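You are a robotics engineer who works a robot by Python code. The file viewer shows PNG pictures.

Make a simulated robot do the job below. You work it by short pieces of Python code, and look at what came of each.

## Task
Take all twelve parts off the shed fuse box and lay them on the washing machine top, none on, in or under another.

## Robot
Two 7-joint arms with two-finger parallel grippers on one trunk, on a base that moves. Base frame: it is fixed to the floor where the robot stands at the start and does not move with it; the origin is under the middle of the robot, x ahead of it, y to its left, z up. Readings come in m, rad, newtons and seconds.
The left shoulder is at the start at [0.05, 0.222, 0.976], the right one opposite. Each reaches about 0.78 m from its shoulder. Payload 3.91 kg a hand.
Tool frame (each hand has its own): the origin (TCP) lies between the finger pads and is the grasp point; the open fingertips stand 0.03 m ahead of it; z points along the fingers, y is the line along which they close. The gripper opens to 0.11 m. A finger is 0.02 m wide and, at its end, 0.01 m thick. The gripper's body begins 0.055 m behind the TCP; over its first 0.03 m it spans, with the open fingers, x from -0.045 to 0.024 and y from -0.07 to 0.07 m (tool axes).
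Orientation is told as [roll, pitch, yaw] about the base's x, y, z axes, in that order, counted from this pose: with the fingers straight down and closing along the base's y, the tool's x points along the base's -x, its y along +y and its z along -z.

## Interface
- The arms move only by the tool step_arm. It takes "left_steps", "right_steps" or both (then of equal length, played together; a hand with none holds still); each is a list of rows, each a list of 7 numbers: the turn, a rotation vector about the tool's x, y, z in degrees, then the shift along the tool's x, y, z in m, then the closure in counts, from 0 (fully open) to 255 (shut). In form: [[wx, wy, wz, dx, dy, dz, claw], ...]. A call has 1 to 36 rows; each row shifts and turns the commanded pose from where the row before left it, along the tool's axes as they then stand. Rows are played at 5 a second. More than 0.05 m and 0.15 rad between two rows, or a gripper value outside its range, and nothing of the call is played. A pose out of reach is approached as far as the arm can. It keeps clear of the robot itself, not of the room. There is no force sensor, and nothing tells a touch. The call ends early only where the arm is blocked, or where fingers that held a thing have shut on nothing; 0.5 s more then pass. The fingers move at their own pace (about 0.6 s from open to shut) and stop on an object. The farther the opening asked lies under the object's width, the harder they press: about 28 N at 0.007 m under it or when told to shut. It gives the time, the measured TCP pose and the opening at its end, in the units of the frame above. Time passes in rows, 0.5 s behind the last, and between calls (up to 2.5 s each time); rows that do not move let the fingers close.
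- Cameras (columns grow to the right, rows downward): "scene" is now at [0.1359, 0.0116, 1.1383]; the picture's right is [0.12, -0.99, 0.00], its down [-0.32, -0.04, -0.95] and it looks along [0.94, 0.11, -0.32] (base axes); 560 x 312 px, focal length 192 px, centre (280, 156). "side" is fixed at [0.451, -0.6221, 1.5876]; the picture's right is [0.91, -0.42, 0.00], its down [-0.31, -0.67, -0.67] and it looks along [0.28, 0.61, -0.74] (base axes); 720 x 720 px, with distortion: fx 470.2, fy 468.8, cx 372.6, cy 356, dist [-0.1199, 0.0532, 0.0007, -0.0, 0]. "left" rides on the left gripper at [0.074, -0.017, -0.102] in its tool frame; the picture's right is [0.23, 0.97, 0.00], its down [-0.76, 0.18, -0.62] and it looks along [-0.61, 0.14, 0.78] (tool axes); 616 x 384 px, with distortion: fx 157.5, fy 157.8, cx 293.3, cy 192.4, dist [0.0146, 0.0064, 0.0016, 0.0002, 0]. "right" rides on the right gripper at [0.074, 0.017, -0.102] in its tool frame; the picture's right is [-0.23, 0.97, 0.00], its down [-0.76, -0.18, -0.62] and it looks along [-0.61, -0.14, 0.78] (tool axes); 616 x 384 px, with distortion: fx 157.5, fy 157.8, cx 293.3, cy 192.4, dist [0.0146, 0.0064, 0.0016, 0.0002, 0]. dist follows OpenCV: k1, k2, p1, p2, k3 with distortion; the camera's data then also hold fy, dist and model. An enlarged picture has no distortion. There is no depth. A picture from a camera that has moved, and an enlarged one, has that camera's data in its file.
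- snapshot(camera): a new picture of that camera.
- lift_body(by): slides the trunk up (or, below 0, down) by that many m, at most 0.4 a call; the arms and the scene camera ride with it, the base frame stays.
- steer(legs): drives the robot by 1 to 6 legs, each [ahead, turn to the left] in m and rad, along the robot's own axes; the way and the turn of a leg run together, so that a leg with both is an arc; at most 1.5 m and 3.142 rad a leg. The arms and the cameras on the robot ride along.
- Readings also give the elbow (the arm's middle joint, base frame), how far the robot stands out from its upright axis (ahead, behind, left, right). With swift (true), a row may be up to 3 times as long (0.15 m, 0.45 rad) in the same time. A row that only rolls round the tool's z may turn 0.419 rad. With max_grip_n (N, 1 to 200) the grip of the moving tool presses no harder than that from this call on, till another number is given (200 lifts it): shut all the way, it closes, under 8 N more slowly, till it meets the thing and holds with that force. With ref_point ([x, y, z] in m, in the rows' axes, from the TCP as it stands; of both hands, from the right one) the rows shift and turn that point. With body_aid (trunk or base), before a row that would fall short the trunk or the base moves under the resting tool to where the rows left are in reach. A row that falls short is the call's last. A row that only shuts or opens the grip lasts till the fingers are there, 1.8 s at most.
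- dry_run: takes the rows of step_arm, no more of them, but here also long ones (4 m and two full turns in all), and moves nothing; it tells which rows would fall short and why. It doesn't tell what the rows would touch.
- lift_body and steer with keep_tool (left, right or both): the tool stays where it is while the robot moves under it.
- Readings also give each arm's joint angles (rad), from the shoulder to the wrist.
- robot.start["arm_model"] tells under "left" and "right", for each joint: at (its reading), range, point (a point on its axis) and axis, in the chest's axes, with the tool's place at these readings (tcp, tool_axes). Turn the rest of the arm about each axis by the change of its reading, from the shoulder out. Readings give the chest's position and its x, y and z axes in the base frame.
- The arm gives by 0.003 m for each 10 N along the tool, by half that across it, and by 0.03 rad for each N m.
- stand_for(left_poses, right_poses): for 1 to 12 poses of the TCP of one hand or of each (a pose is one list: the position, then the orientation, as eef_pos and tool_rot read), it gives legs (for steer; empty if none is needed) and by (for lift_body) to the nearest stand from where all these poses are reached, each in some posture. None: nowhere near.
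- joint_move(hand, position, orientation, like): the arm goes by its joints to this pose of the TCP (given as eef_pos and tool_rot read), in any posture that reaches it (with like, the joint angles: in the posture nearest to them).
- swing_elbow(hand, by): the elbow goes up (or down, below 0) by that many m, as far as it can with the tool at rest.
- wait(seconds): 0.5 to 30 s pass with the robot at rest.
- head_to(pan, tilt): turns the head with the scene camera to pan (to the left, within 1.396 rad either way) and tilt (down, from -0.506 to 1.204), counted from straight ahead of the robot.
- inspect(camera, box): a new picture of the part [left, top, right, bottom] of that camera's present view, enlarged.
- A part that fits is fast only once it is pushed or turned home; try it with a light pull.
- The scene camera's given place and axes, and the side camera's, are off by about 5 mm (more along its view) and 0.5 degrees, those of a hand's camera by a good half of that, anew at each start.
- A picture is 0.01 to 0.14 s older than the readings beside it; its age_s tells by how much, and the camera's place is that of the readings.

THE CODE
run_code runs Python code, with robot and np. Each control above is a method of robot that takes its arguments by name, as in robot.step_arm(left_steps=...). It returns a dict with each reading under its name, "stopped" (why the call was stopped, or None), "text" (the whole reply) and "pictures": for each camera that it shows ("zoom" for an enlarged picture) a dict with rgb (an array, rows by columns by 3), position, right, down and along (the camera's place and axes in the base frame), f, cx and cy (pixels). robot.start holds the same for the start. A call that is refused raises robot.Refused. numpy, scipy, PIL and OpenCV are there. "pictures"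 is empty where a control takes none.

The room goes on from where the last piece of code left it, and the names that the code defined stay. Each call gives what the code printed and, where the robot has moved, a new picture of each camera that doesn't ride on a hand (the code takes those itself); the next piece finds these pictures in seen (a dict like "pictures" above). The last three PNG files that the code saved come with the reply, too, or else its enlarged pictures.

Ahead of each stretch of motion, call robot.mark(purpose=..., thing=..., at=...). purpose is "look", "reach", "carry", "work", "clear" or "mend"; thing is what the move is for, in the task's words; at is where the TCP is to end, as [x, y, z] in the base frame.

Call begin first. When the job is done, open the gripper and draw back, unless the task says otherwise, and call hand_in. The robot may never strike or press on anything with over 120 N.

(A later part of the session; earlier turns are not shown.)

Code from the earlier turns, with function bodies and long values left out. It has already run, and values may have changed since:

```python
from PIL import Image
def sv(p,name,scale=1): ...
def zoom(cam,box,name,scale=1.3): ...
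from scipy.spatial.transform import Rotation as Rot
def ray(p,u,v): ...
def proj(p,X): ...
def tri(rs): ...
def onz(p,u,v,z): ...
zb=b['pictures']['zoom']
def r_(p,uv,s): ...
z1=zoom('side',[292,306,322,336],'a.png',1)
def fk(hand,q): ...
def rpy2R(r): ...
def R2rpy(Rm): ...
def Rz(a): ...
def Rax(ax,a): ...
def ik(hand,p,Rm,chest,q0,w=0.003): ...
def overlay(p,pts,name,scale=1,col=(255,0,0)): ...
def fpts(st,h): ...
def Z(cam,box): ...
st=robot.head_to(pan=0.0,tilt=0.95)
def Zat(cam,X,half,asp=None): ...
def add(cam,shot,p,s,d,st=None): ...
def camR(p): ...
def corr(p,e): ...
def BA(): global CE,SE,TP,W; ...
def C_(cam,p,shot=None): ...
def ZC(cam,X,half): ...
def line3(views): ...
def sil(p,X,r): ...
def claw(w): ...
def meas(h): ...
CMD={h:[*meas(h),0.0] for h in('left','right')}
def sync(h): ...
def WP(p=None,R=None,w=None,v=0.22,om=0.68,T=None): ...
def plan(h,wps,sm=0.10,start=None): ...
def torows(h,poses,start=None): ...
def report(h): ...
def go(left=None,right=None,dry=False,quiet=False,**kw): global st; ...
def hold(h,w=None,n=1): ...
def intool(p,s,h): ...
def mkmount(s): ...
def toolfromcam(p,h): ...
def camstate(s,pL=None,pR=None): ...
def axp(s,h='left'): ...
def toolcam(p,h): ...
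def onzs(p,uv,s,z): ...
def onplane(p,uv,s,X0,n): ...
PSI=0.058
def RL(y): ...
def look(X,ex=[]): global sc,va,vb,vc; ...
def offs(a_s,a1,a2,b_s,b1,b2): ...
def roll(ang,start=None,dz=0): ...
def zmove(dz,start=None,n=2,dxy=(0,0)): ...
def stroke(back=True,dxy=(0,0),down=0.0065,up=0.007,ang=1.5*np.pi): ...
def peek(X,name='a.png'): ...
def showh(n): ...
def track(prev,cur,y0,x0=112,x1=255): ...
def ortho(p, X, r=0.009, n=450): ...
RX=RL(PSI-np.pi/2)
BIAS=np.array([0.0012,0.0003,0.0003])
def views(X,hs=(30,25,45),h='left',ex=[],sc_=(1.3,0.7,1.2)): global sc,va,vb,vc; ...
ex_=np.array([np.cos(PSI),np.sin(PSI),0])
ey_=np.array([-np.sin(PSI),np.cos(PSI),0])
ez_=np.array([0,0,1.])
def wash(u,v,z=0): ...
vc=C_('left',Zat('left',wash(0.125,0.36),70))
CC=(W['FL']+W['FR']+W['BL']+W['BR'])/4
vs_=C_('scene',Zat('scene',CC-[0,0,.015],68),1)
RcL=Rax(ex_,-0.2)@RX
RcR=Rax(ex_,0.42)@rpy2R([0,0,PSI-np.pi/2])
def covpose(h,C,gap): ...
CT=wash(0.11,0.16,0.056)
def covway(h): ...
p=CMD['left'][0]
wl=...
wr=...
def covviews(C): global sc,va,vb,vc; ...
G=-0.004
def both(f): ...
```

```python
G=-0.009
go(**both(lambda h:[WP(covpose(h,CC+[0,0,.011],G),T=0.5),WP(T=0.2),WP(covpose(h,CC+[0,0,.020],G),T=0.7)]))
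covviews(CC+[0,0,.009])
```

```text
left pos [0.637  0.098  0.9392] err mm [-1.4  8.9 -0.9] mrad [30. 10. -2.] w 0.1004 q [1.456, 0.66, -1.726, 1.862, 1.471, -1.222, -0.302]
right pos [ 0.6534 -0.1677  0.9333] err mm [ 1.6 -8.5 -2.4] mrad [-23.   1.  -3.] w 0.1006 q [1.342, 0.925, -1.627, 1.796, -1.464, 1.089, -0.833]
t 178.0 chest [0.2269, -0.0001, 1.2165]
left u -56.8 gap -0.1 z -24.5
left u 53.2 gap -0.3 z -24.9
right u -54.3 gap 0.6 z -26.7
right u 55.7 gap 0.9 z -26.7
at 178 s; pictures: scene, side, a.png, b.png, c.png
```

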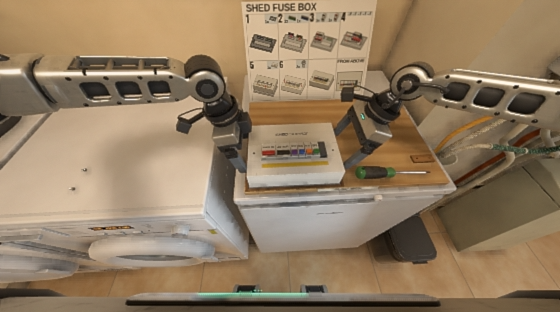

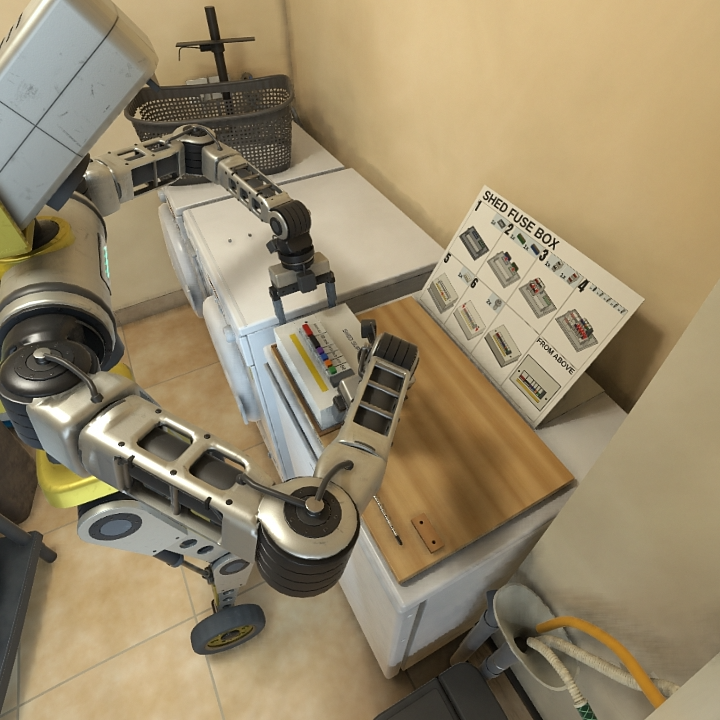

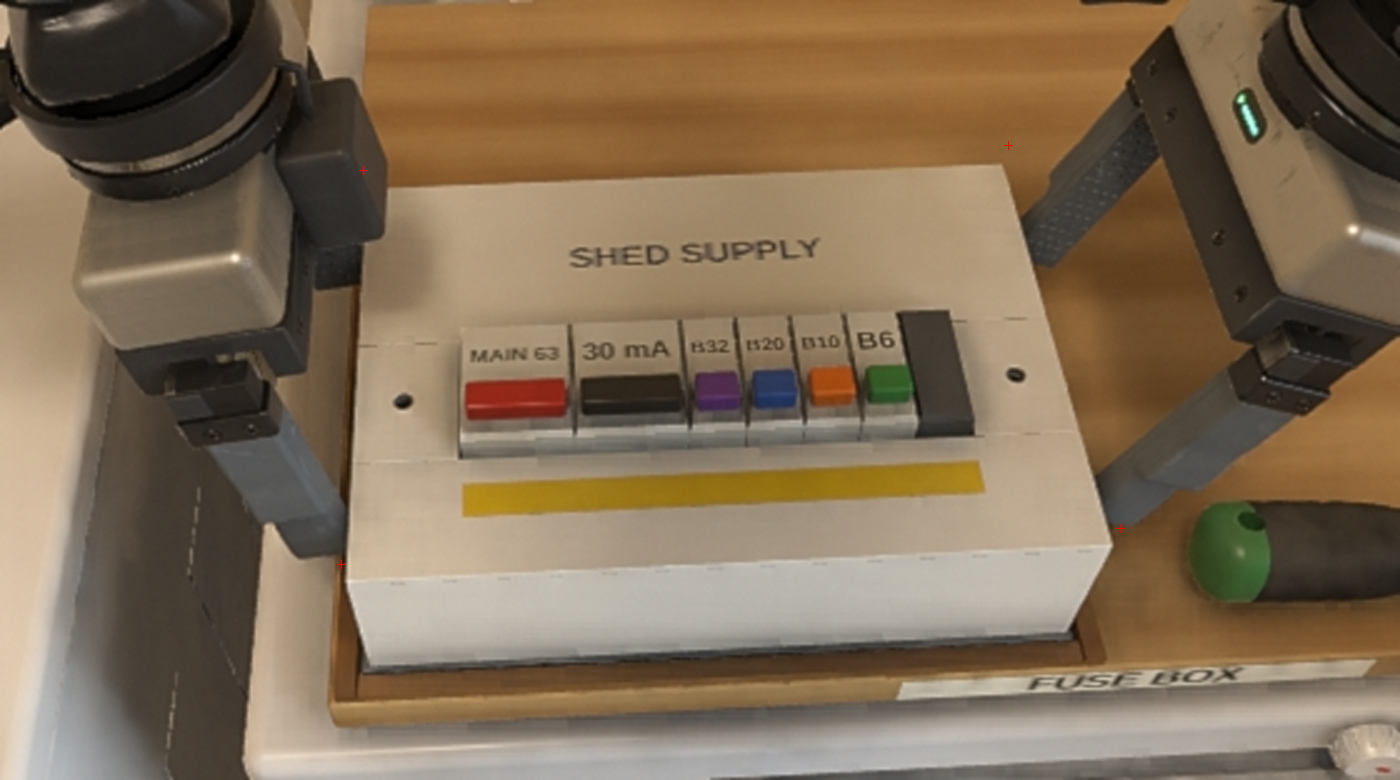

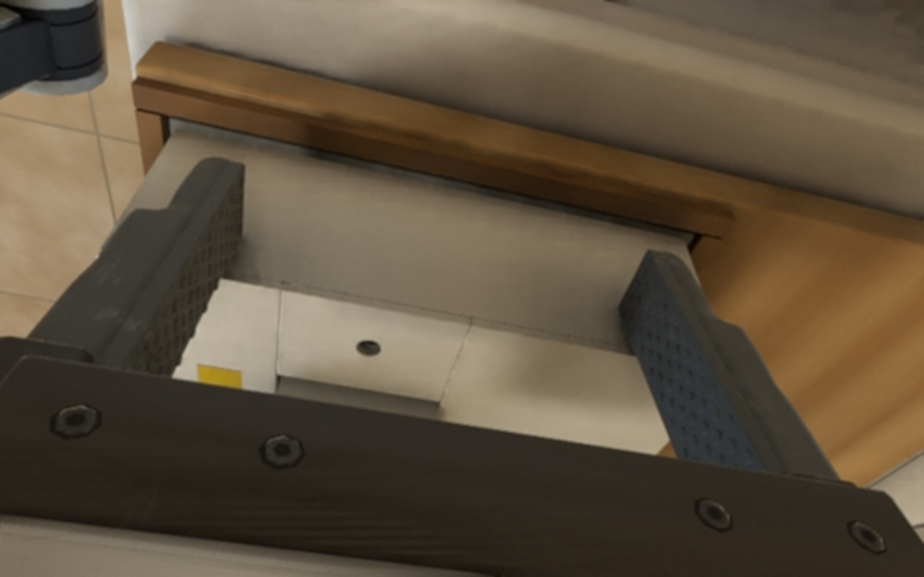

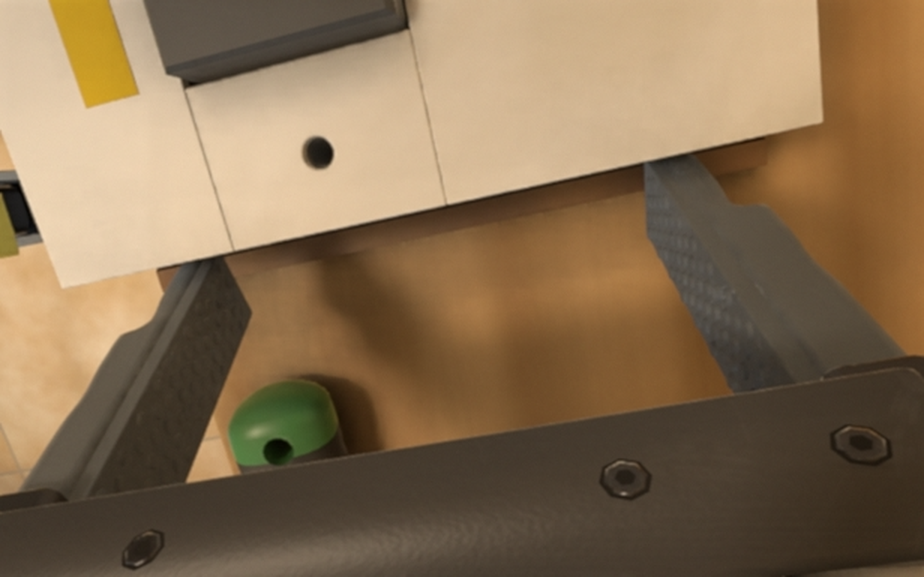

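```python
data={'left':[([1.421,0.682,-1.751,1.857,1.445,-1.154,-0.328],covpose('left',CC,.004)),([1.438,0.667,-1.735,1.861,1.459,-1.19,-0.311],covpose('left',CC+[0,0,.012],-.004)),([1.456,0.66,-1.726,1.862,1.471,-1.222,-0.302],covpose('left',CC+[0,0,.02],-.009))],
'right':[([1.306,0.932,-1.642,1.768,-1.457,1.038,-0.881],covpose('right',CC,.004)),([1.325,0.93,-1.632,1.789,-1.461,1.063,-0.853],covpose('right',CC+[0,0,.012],-.004)),([1.342,0.925,-1.627,1.796,-1.464,1.089,-0.833],covpose('right',CC+[0,0,.02],-.009))]}
for h,Rc in(('left',RcL),('right',RcR)):
    for q,pc in data[h]:
        t,Rr,P,_=fk(h,np.array(q)); ch=np.array(st['chest position'])
        print(h,((t+ch-pc)*1000).round(1),(Rot.from_matrix(Rr@Rc.T).as_rotvec()*1000).round(0),'wrist',((P[5]+ch-(pc-Rc[:,2]*0.19))*1000).round(1))
zA=Z('side',[265,290,415,440]); 
z1n=Z('side',[292,306,322,336])
Image.fromarray(np.hstack([z1['rgb'],z1n['rgb']])).save('a.png')
Image.fromarray(np.hstack([zb['rgb'],zA['rgb']])).save('b.png')
v=Zat('scene',W['FL']+[0,-0.02,-.05],20); sv(v,'c.png',2)
```

```text
left [-1.3  0.2  1.5] [-1.  7. -3.] wrist [0.2 0.6 1.5]
left [-1.6  4.   0.1] [12. 10. -2.] wrist [0.4 1.9 0.6]
left [-0.5  9.2  0.8] [29. 10.  0.] wrist [1.5 3.8 1.8]
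right [ 1.3 -0.3  1.1] [-2.  1. -6.] wrist [0.9 0.  1.3]
right [ 0.9 -4.4 -0.2] [-10.  -0.  -3.] wrist [ 0.6 -2.7  0.6]
right [ 1.8 -8.4 -1. ] [-24.   1.  -2.] wrist [ 1.9 -4.3  0.8]
at 178 s; pictures: a.png, b.png, c.png
```

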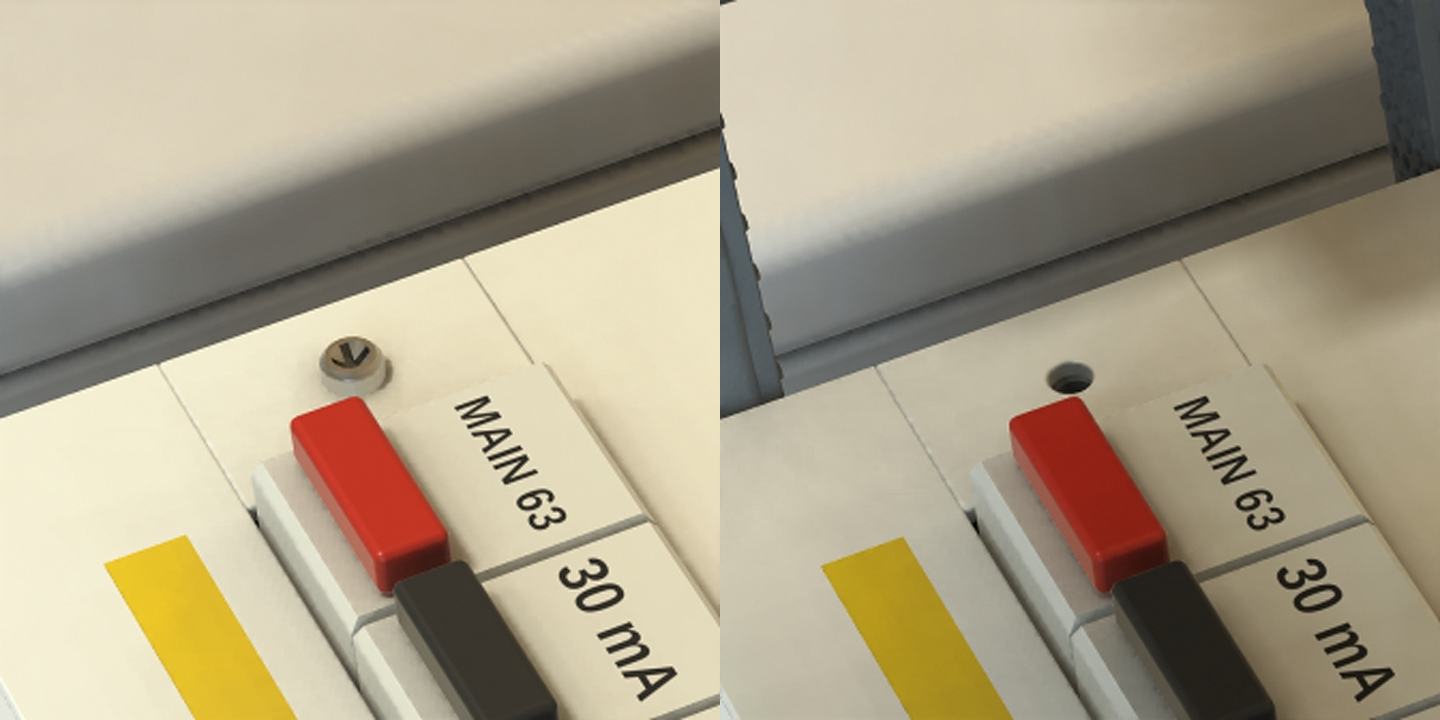

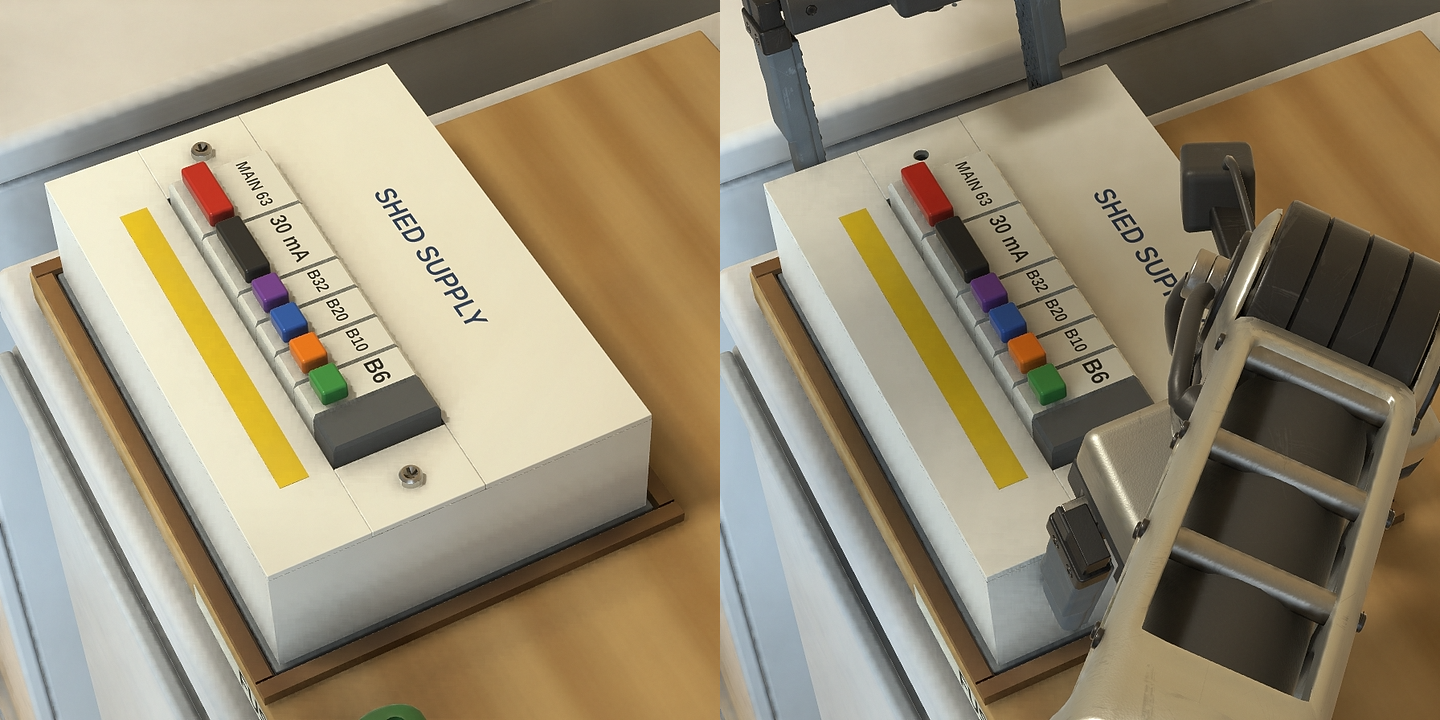

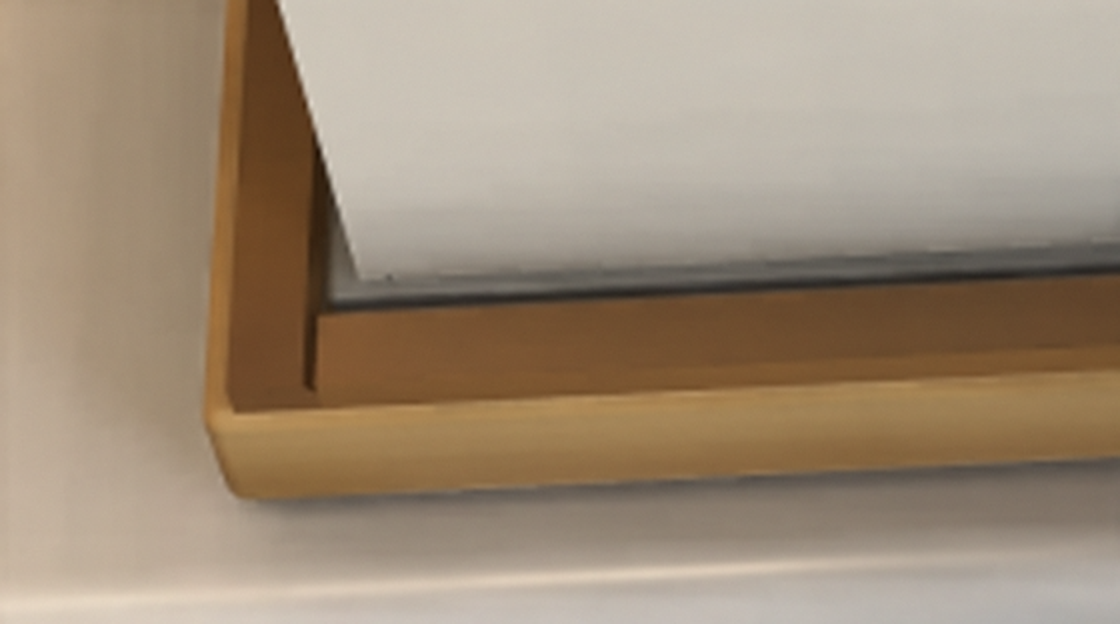

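```python
obsd={'left':np.array([0.8,8.7,-1.5,31,2.5,2.5])/1000,'right':np.array([0.7,-8.1,-2.2,-21.5,-1,3])/1000}
for Ks in ([600,600,400,400,100,100,33],[1000,1000,1000,500,100,100,100],[2000,2000,1000,1000,300,300,100],[300,300,300,300,33,33,33]):
  for h,x in(('left',-.01),('right',.01)):
    q=np.array(data[h][2][0]); t,Rr,P,Ax=fk(h,q)
    J=np.r_[np.cross(Ax,t-P).T,Ax.T]; Cm=J@np.diag(1/np.array(Ks,float))@J.T
    r=Rr@[x,0,.029]; B=np.zeros((6,5)); B[:3,:3]=np.eye(3); B[3:,:3]=np.array([np.cross(r,e) for e in np.eye(3)]).T; B[4,3]=1;B[5,4]=1
    wgt=np.array([1/.0007]*3+[1/.003]*3); sol,res,_,_=np.linalg.lstsq((Cm@B)*wgt[:,None],obsd[h]*wgt,rcond=None)
    print(Ks,h,'F',sol.round(2),res.round(1),'C mm/N',(np.diag(Cm)[:3]*1000).round(2))
for h,x in(('left',-.01),('right',.01)):
    t,Rr,P,Ax=fk(h,np.array(data[h][2][0])); F=Rr@np.diag([1/.00015,1/.00015,1/.0003])@Rr.T@obsd[h][:3]; print('cartesian',h,F,np.cross(Rr@[x,0,.029],F)*30)
```

```text
[600, 600, 400, 400, 100, 100, 33] left F [-4.48 13.37  5.12 -0.69  0.03] [0.1] C mm/N [0.8  0.75 0.49]
[600, 600, 400, 400, 100, 100, 33] right F [ -1.27 -11.02   2.33  -0.1    0.23] [0.2] C mm/N [0.79 0.77 0.57]
[1000, 1000, 1000, 500, 100, 100, 100] left F [ 0.14 14.29  3.46  0.4  -0.4 ] [0.3] C mm/N [0.64 0.58 0.25]
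[1000, 1000, 1000, 500, 100, 100, 100] right F [ -0.6  -12.97   2.57  -0.02   0.41] [2.5] C mm/N [0.61 0.59 0.31]
[2000, 2000, 1000, 1000, 300, 300, 100] left F [-12.84  40.95  17.74  -1.85   0.05] [0.] C mm/N [0.28 0.25 0.17]
[2000, 2000, 1000, 1000, 300, 300, 100] right F [ -8.92 -34.79   9.86  -1.29   0.21] [0.4] C mm/N [0.28 0.26 0.2 ]
[300, 300, 300, 300, 33, 33, 33] left F [ 1.53  4.53  0.75  0.45 -0.21] [0.1] C mm/N [1.72 1.76 0.81]
[300, 300, 300, 300, 33, 33, 33] right F [ 0.68 -4.26  0.5   0.14  0.16] [2.6] C mm/N [1.69 1.69 1.  ]
cartesian left [ 5.3328 58.015  -9.9122] [51.213  -4.0746  3.7044]
cartesian right [  4.5734 -52.5806 -18.0686] [-47.1643  -3.7889  -0.9121]
at 178 s; pictures: none, as the robot has not moved
```

```python
nd=(ex_+ey_)/np.sqrt(2); RkR=rpy2R([0,0,PSI-0.75*np.pi]); RkL=RL(PSI-0.75*np.pi)
def corn(h,C,push=0):
    s=1 if h=='left' else -1
    return C+s*(ex_*0.080+ey_*0.115)-s*nd*(0.035-0.010+push)+ez_*(-0.044+0.029)+(BIAS if h=='left' else 0)
Rk={'left':RkL,'right':RkR}
robot.mark(purpose='mend',thing='fuse box cover',at=corn('left',CC).tolist())
f=lambda h:[WP(covpose(h,CC+[0,0,.020],0.004),T=0.4),WP(covpose(h,CC+[0,0,.055],0.005),v=0.1),WP(corn(h,CC+[0,0,.058]),Rk[h],0.09),WP(corn(h,CC+[0,0,.035]),v=0.07),WP(corn(h,CC),w=0.082,v=0.07)]
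go(**both(f))
def cviews(C):
    global sc,va,vb,vc
    sc=camstate(st)
    va=C_('scene',Zat('scene',C-[0,0,.02],90),1); overlay(va,[W[k]-CC+C for k in('FL','FR','BL','BR')],'a.png',2)
    vb=C_('left',Z('left',[180,80,420,240])); vc=C_('right',Z('right',[180,80,420,240])); Image.fromarray(np.hstack([vb['rgb'],vc['rgb']])).save('b.png')
cviews(CC)
```

```text
left pos [0.7    0.0682 0.9148] err mm [-2.2 -0.4  1.2] mrad [ 2.  4. -1.] w 0.0833 q [1.449, 0.358, -1.777, 1.447, 1.485, -1.314, -1.185]
right pos [ 0.5892 -0.133   0.913 ] err mm [ 1.4  0.2 -0.3] mrad [6. 4. 2.] w 0.0824 q [1.405, 0.71, -1.792, 2.019, -1.829, 1.328, 0.51]
t 181.7 chest [0.2266, 0.0001, 1.2179]
at 182 s; pictures: scene, side, a.png, b.png
```

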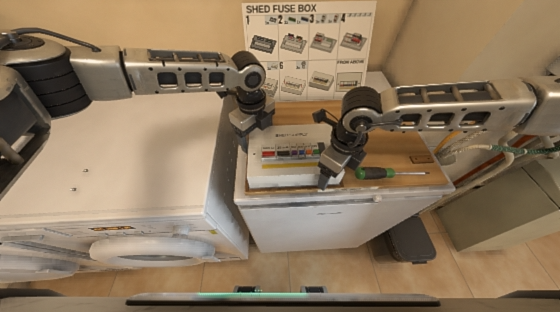

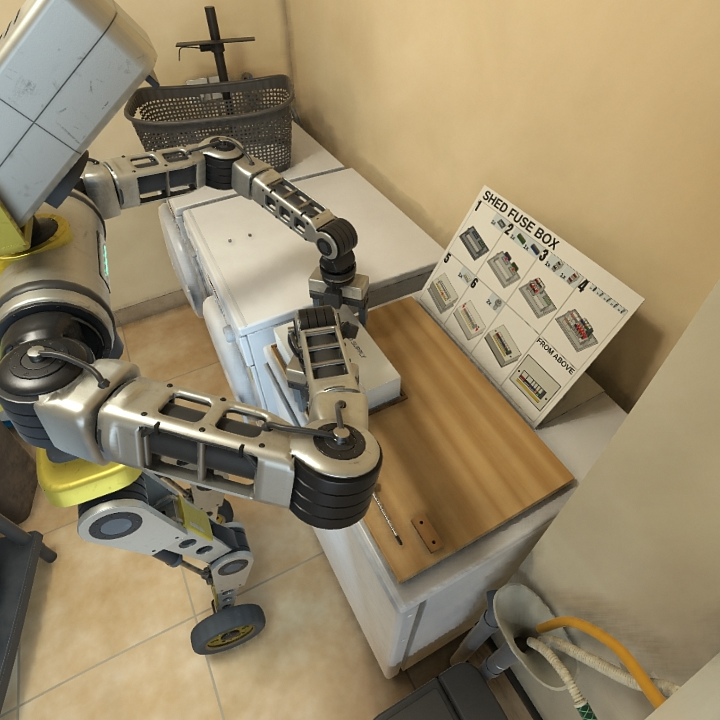

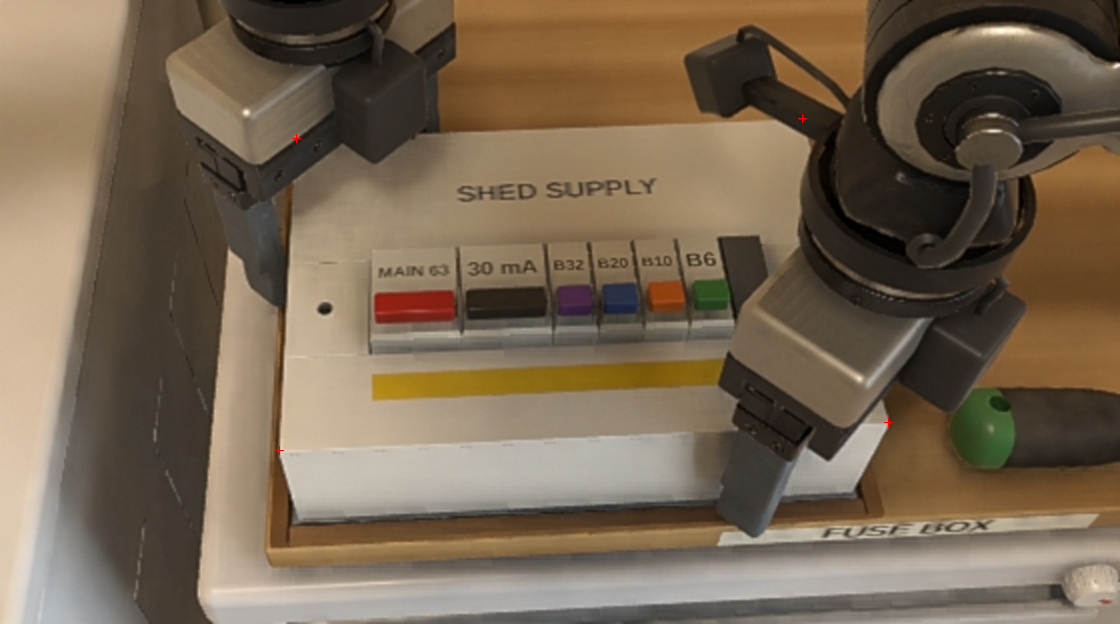

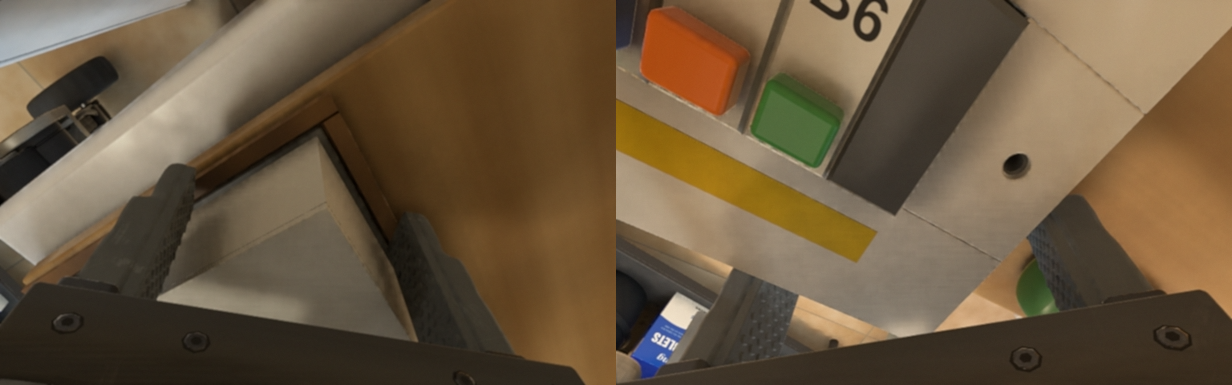

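```python
PU=0.004
go(left=hold('left',0.045,2)+[(corn('left',CC,PU),RkL,claw(0.045))]*2,right=hold('right',0.045,2)+[(corn('right',CC,PU),RkR,claw(0.045))]*2)
```

```text
left pos [0.7062 0.0751 0.9146] err mm [6.7 9.5 1. ] mrad [ 8. -2. 14.] w 0.0537 q [1.449, 0.367, -1.775, 1.433, 1.48, -1.318, -1.194]
right pos [ 0.585  -0.1365  0.91  ] err mm [-5.5 -6.2 -3.3] mrad [-3. 10.  1.] w 0.0638 q [1.403, 0.717, -1.798, 2.026, -1.831, 1.333, 0.51]
t 183.3 chest [0.2266, -0.0001, 1.2179]
at 183 s; pictures: scene, side
```

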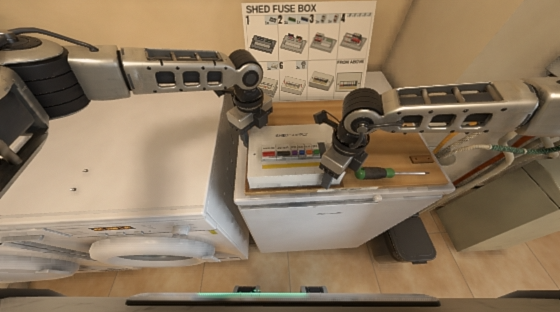

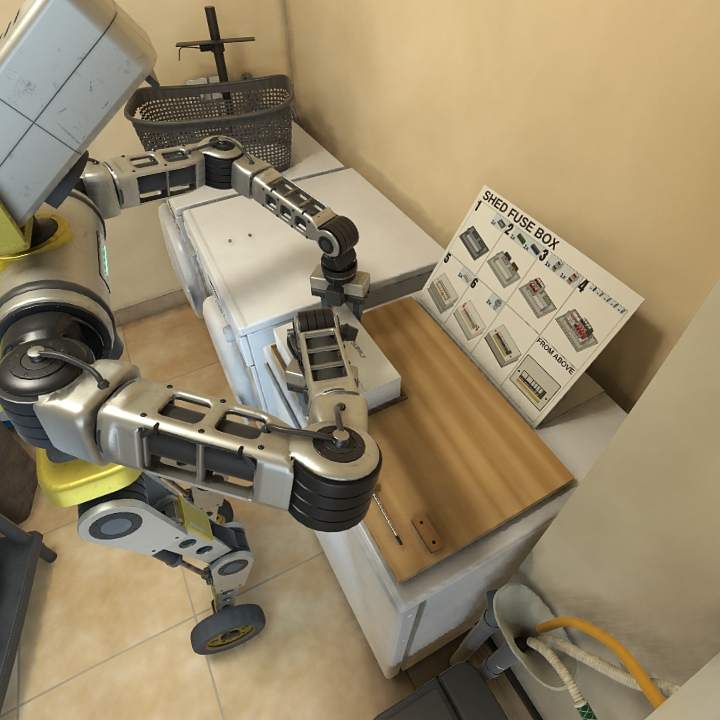

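```python
robot.mark(purpose='carry',thing='fuse box cover',at=corn('left',CT).tolist())
go(**both(lambda h:[WP(corn(h,CC+[0,0,.010],PU),T=1.0)]))
cviews(CC+[0,0,.01])
```

```text
left pos [0.705  0.0752 0.9228] err mm [ 5.5  9.6 -0.8] mrad [11.  3. 21.] w 0.0537 q [1.463, 0.374, -1.766, 1.45, 1.489, -1.335, -1.18]
right pos [ 0.5852 -0.1366  0.9201] err mm [-5.3 -6.3 -3.2] mrad [-5. 16.  4.] w 0.0635 q [1.419, 0.723, -1.785, 2.037, -1.808, 1.351, 0.503]
t 184.8 chest [0.227, 0.0001, 1.2179]
at 185 s; pictures: scene, side, a.png, b.png
```

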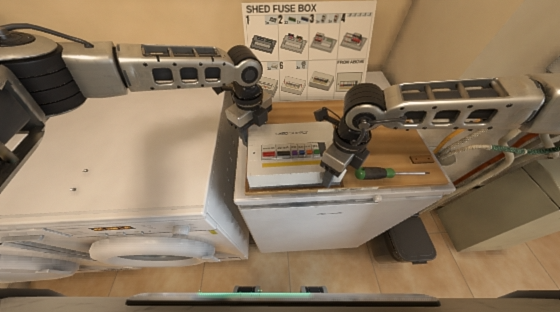

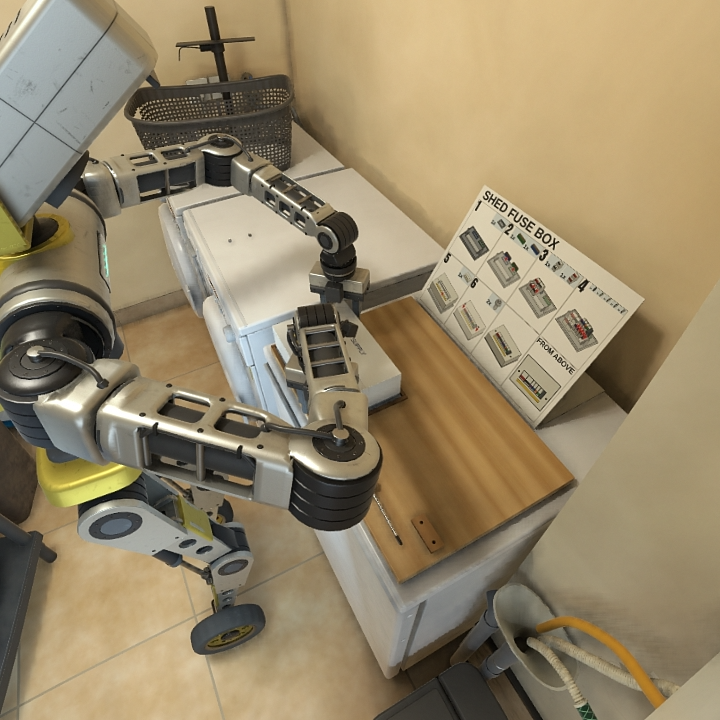

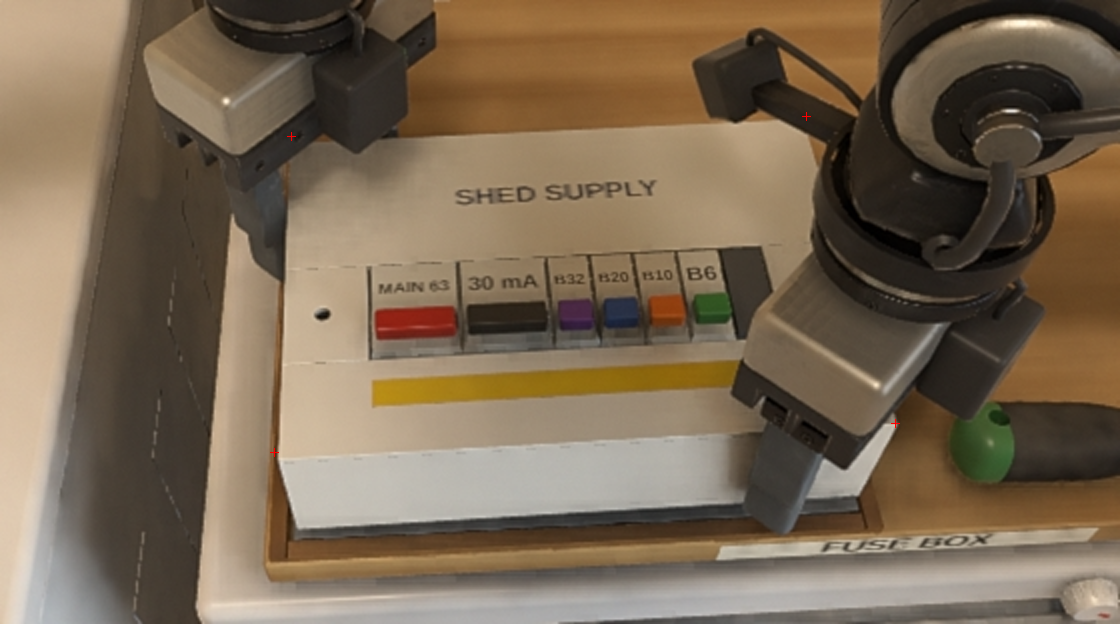

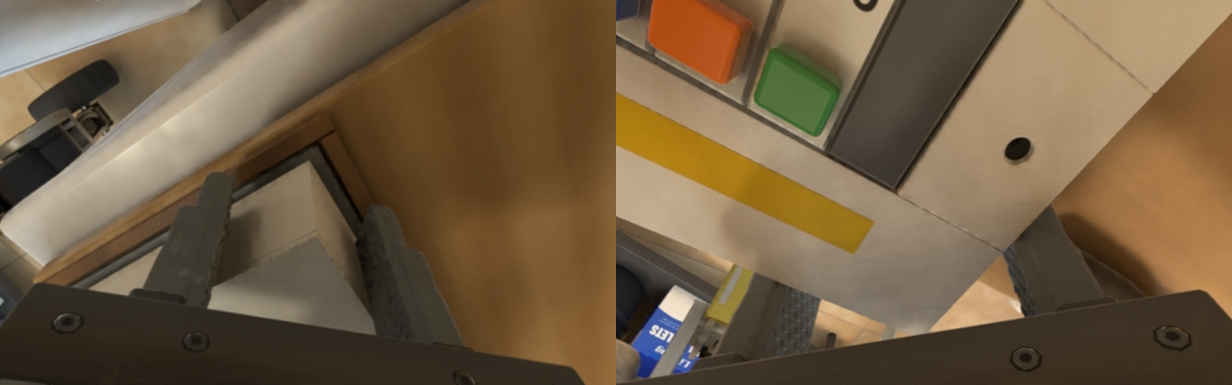

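```python
go(**both(lambda h:[WP(corn(h,CC+[0,0,.025],PU),v=0.03),WP(corn(h,CC+[0,0,.102],PU),v=0.07)]))
cviews(CC+[0,0,.10])
def cornT(h,C,yaw):
    return C+Rz(yaw)@(corn(h,CC,PU)-CC),Rz(yaw)@Rk[h]
for u,v,yw in((0.11,0.15,0),(0.17,0.14,0),(0.17,0.155,0.25)):
    Ct=wash(u,v,0.056); print(u,v,yw)
    go(dry=True,**both(lambda h:[WP(*cornT(h,np.r_[Ct[:2],CC[2]+.1],yw)),WP(*cornT(h,Ct,yw))]))
```

```text
left pos [0.7018 0.0739 1.0144] err mm [ 2.3  8.3 -1.2] mrad [6. 2. 9.] w 0.0513 q [1.623, 0.408, -1.679, 1.532, 1.614, -1.491, -1.169]
right pos [ 0.5879 -0.1356  1.0121] err mm [-2.6 -5.3 -3.2] mrad [ -8.  10. -10.] w 0.0731 q [1.614, 0.752, -1.669, 2.105, -1.569, 1.504, 0.515]
t 187.3 chest [0.2265, -0.0009, 1.2155]
0.11 0.15 0
13 rows right hand would fall short: row 9, 10, 11, 13 (row 9: joint 2 at its end (1 is at the shoulder); short by 0.028 m and 0.0 rad; no clear posture reaches the last pose from here; it does with the tool turned by [0.524, 0.035, 0.0] rad about the base axes; with body_aid the robot looks for a place from which the rows are in reach)
0.17 0.14 0
13 rows right hand would fall short: row 9, 10, 11, 12 (row 9: joint 2 at its end (1 is at the shoulder); short by 0.033 m and 0.0 rad; no clear posture reaches the last pose from here; it does with the tool turned by [0.384, -0.349, 0.0] rad about the base axes; with body_aid the robot looks for a place from which the rows are in reach)
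0.17 0.155 0.25
14 rows right hand would fall short: row 9, 10, 11, 12, 13 (row 9: joint 2 at its end (1 is at the shoulder); short by 0.016 m and 0.017 rad; no clear posture reaches the last pose from here; it does with the tool turned by [0.471, -0.244, 0.0] rad about the base axes; with body_aid the robot looks for a place from which the rows are in reach)
at 187 s; pictures: scene, side, a.png, b.png
```

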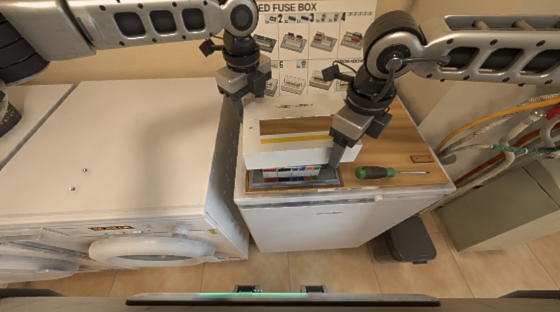

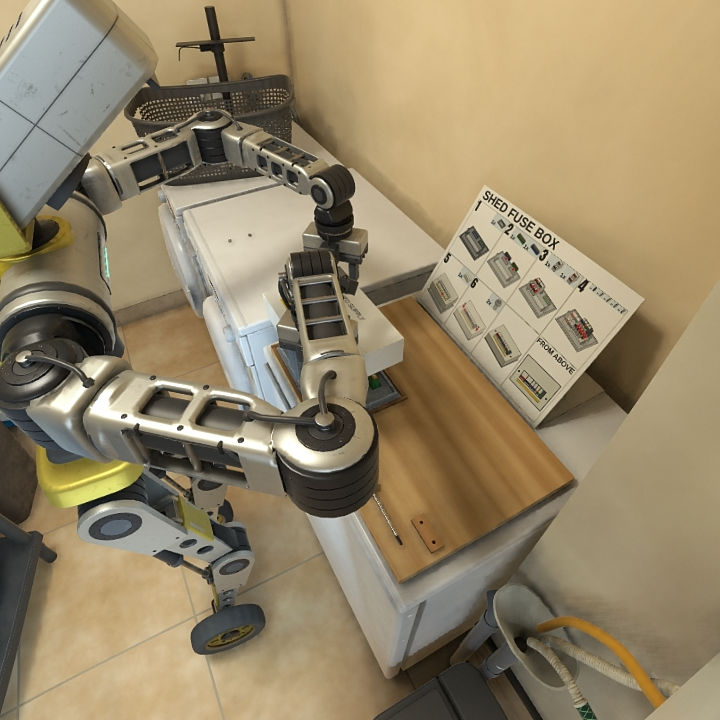

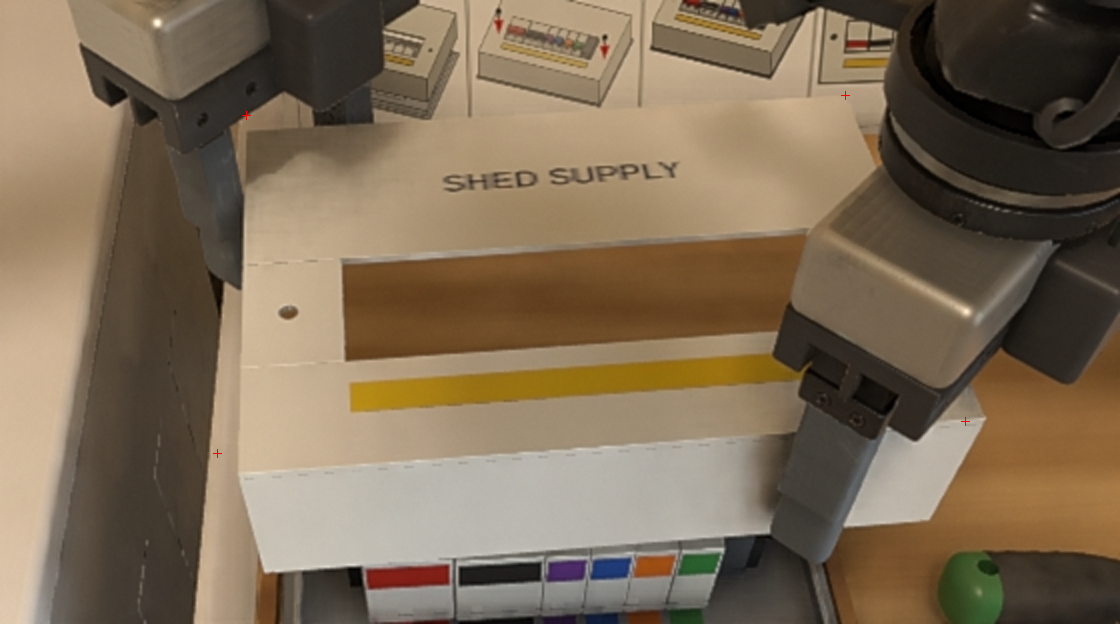

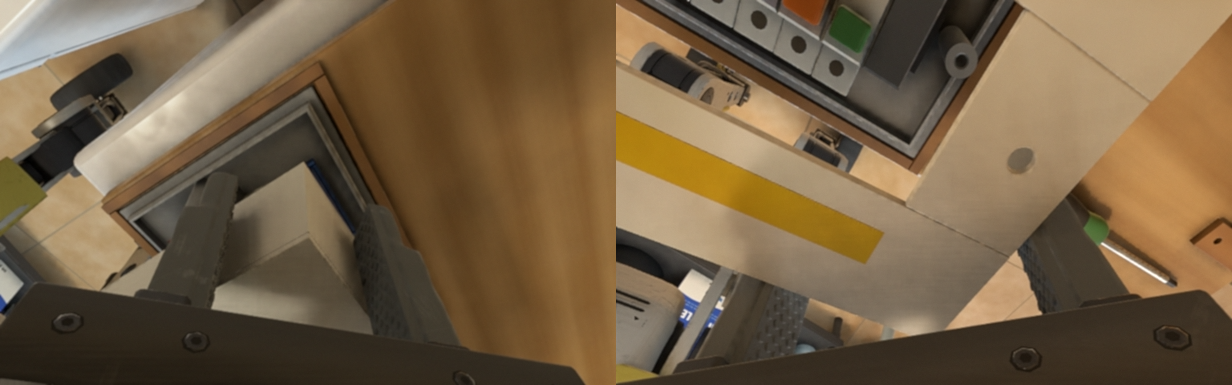

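```python
def ikw(h,p,Rm,hdg,dz=0):
    ch=np.array(st['chest position'])+[0,0,dz]; q,e,_=ik(h,Rz(-hdg)@(p-ch),Rz(-hdg)@Rm,np.zeros(3),np.array(st[h+'_joint angles']),w=0.001); return round(e*1000,1),q[1].round(2),q[3].round(2)
for hdg in (0.1,0.15,0.2,0.25,0.3,0.35):
    out=[]
    for u,v,yw in((0.11,0.15,0),(0.125,0.155,0.15)):
        Ct=wash(u,v,0.056); out+=[ikw(h,*cornT(h,Ct,yw),hdg) for h in('right','left')]
    print(hdg,np.array(out).tolist(),np.array([ikw('left',np.array(x),RX,hdg) for x in([0.634,-0.105,0.93],[0.70,-0.075,0.91])]).tolist())
```

```text
0.1 [[22.7, -0.4, 1.01], [0.0, 1.0, 1.29], [25.7, -0.4, 0.92], [0.0, 1.01, 1.25]] [[0.0, -0.24, 1.16], [0.0, -0.26, 0.86]]
0.15 [[9.7, -0.4, 0.96], [0.0, 0.91, 1.23], [12.6, -0.4, 0.87], [0.0, 0.92, 1.19]] [[0.0, -0.31, 1.09], [0.0, -0.35, 0.75]]
0.2 [[0.0, -0.4, 0.95], [0.0, 0.82, 1.16], [0.1, -0.4, 0.82], [0.0, 0.83, 1.13]] [[0.0, -0.38, 1.02], [5.1, -0.4, 0.71]]
0.25 [[0.0, -0.32, 1.02], [0.0, 0.73, 1.09], [0.0, -0.33, 0.91], [0.0, 0.74, 1.05]] [[6.8, -0.4, 1.01], [18.1, -0.4, 0.77]]
0.3 [[0.0, -0.25, 1.09], [0.0, 0.64, 1.01], [0.0, -0.25, 0.99], [0.0, 0.64, 0.97]] [[20.2, -0.4, 1.06], [31.3, -0.4, 0.82]]
0.35 [[0.0, -0.19, 1.16], [0.0, 0.54, 0.93], [0.0, -0.18, 1.07], [0.0, 0.54, 0.88]] [[33.4, -0.4, 1.1], [44.6, -0.4, 0.88]]
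at 187 s; pictures: none, as the robot has not moved
```

```python
def chestT(s): return np.array(s['chest position']),np.array(s['chest axes']).T
def ride(s_old,s_new):
    (c0,A0),(c1,A1)=chestT(s_old),chestT(s_new); a=np.arctan2(A1[1,0],A1[0,0])-np.arctan2(A0[1,0],A0[0,0])
    for h in CMD: CMD[h][0]=c1+Rz(a)@(CMD[h][0]-c0); CMD[h][1]=Rz(a)@CMD[h][1]
so=st; st=robot.steer(legs=[[0,0.28]]); print(st['stopped'],st['robot x, y, heading'],st['chest axes'],st['chest position']); ride(so,st)
report('left');report('right')
```

```text
None [0.2256, -0.0013, 0.285] [[0.9605, 0.2783, -0.0002], [-0.2783, 0.9605, 0.0002], [0.0003, -0.0002, 1.0]] [0.2267, -0.001, 1.2156]
left pos [0.6623 0.2042 1.0138] err mm [-0.2  9.7 -1.9] mrad [ 6.  1. 11.] w 0.0513 q [1.621, 0.408, -1.679, 1.532, 1.613, -1.489, -1.169]
right pos [ 0.6116 -0.0301  1.011 ] err mm [-0.7 -6.2 -4.4] mrad [-8.  7. -8.] w 0.0731 q [1.613, 0.75, -1.669, 2.101, -1.571, 1.503, 0.513]
at 189 s; pictures: scene, side
```

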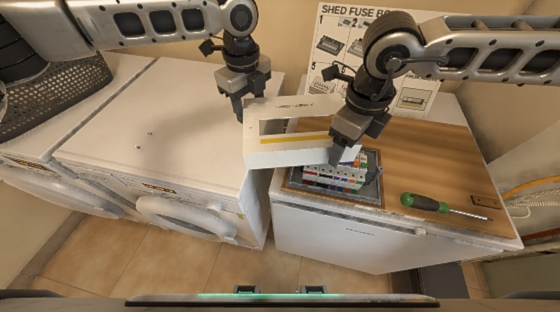

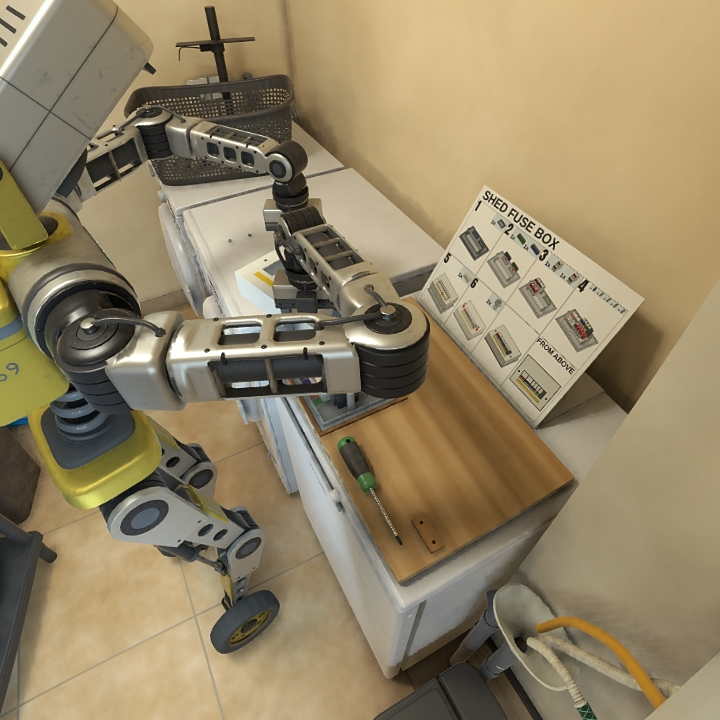

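```python
a=0.282; Cn=so['chest position']+Rz(a)@(CC+[0,0,.102]-so['chest position'])
REL={h:(Rz(-a)@(CMD[h][0]-Cn),Rz(-a)@CMD[h][1],CMD[h][2]) for h in CMD}
def objrows(P): return {h:[(p+Rm@REL[h][0],Rm@REL[h][1],REL[h][2]) for p,Rm,_ in P] for h in REL}
CT=wash(0.115,0.162,0.057)
P=plan(None,[WP(np.r_[CT[:2]-[0,0.03],Cn[2]],Rz(-0.03),v=0.14),WP(CT+[0,0,.07],v=0.1),WP(CT+[0,0,.014],v=0.07)],sm=0.15,start=(Cn,Rz(a),0))
go(dry=True,**objrows(P))
go(**objrows(P))
va=C_('scene',Zat('scene',CT-[0,0,.02],100),1); sv(va,'a.png',2.5)
vb=C_('side',Zat('side',CT-[0,0,.02],80)); sv(vb,'b.png',1.3)
vc=C_('left',Z('left',[180,80,420,240])); sv(vc,'c.png',1.5)
```

```text
19 rows every row is in reach
left pos [0.6797 0.4702 0.9101] err mm [-0.6 10.2  2.2] mrad [11. -7. 13.] w 0.0512 q [1.414, 0.668, -1.709, 0.979, 1.585, -1.295, -2.279]
right pos [0.5617 0.2612 0.9047] err mm [-3.8 -6.3 -2.9] mrad [-4.  8.  4.] w 0.0727 q [1.384, -0.311, -1.784, 1.037, -1.639, 1.349, 0.84]
t 192.8 chest [0.2267, -0.0006, 1.2152]
at 193 s; pictures: scene, side, a.png, b.png, c.png
```

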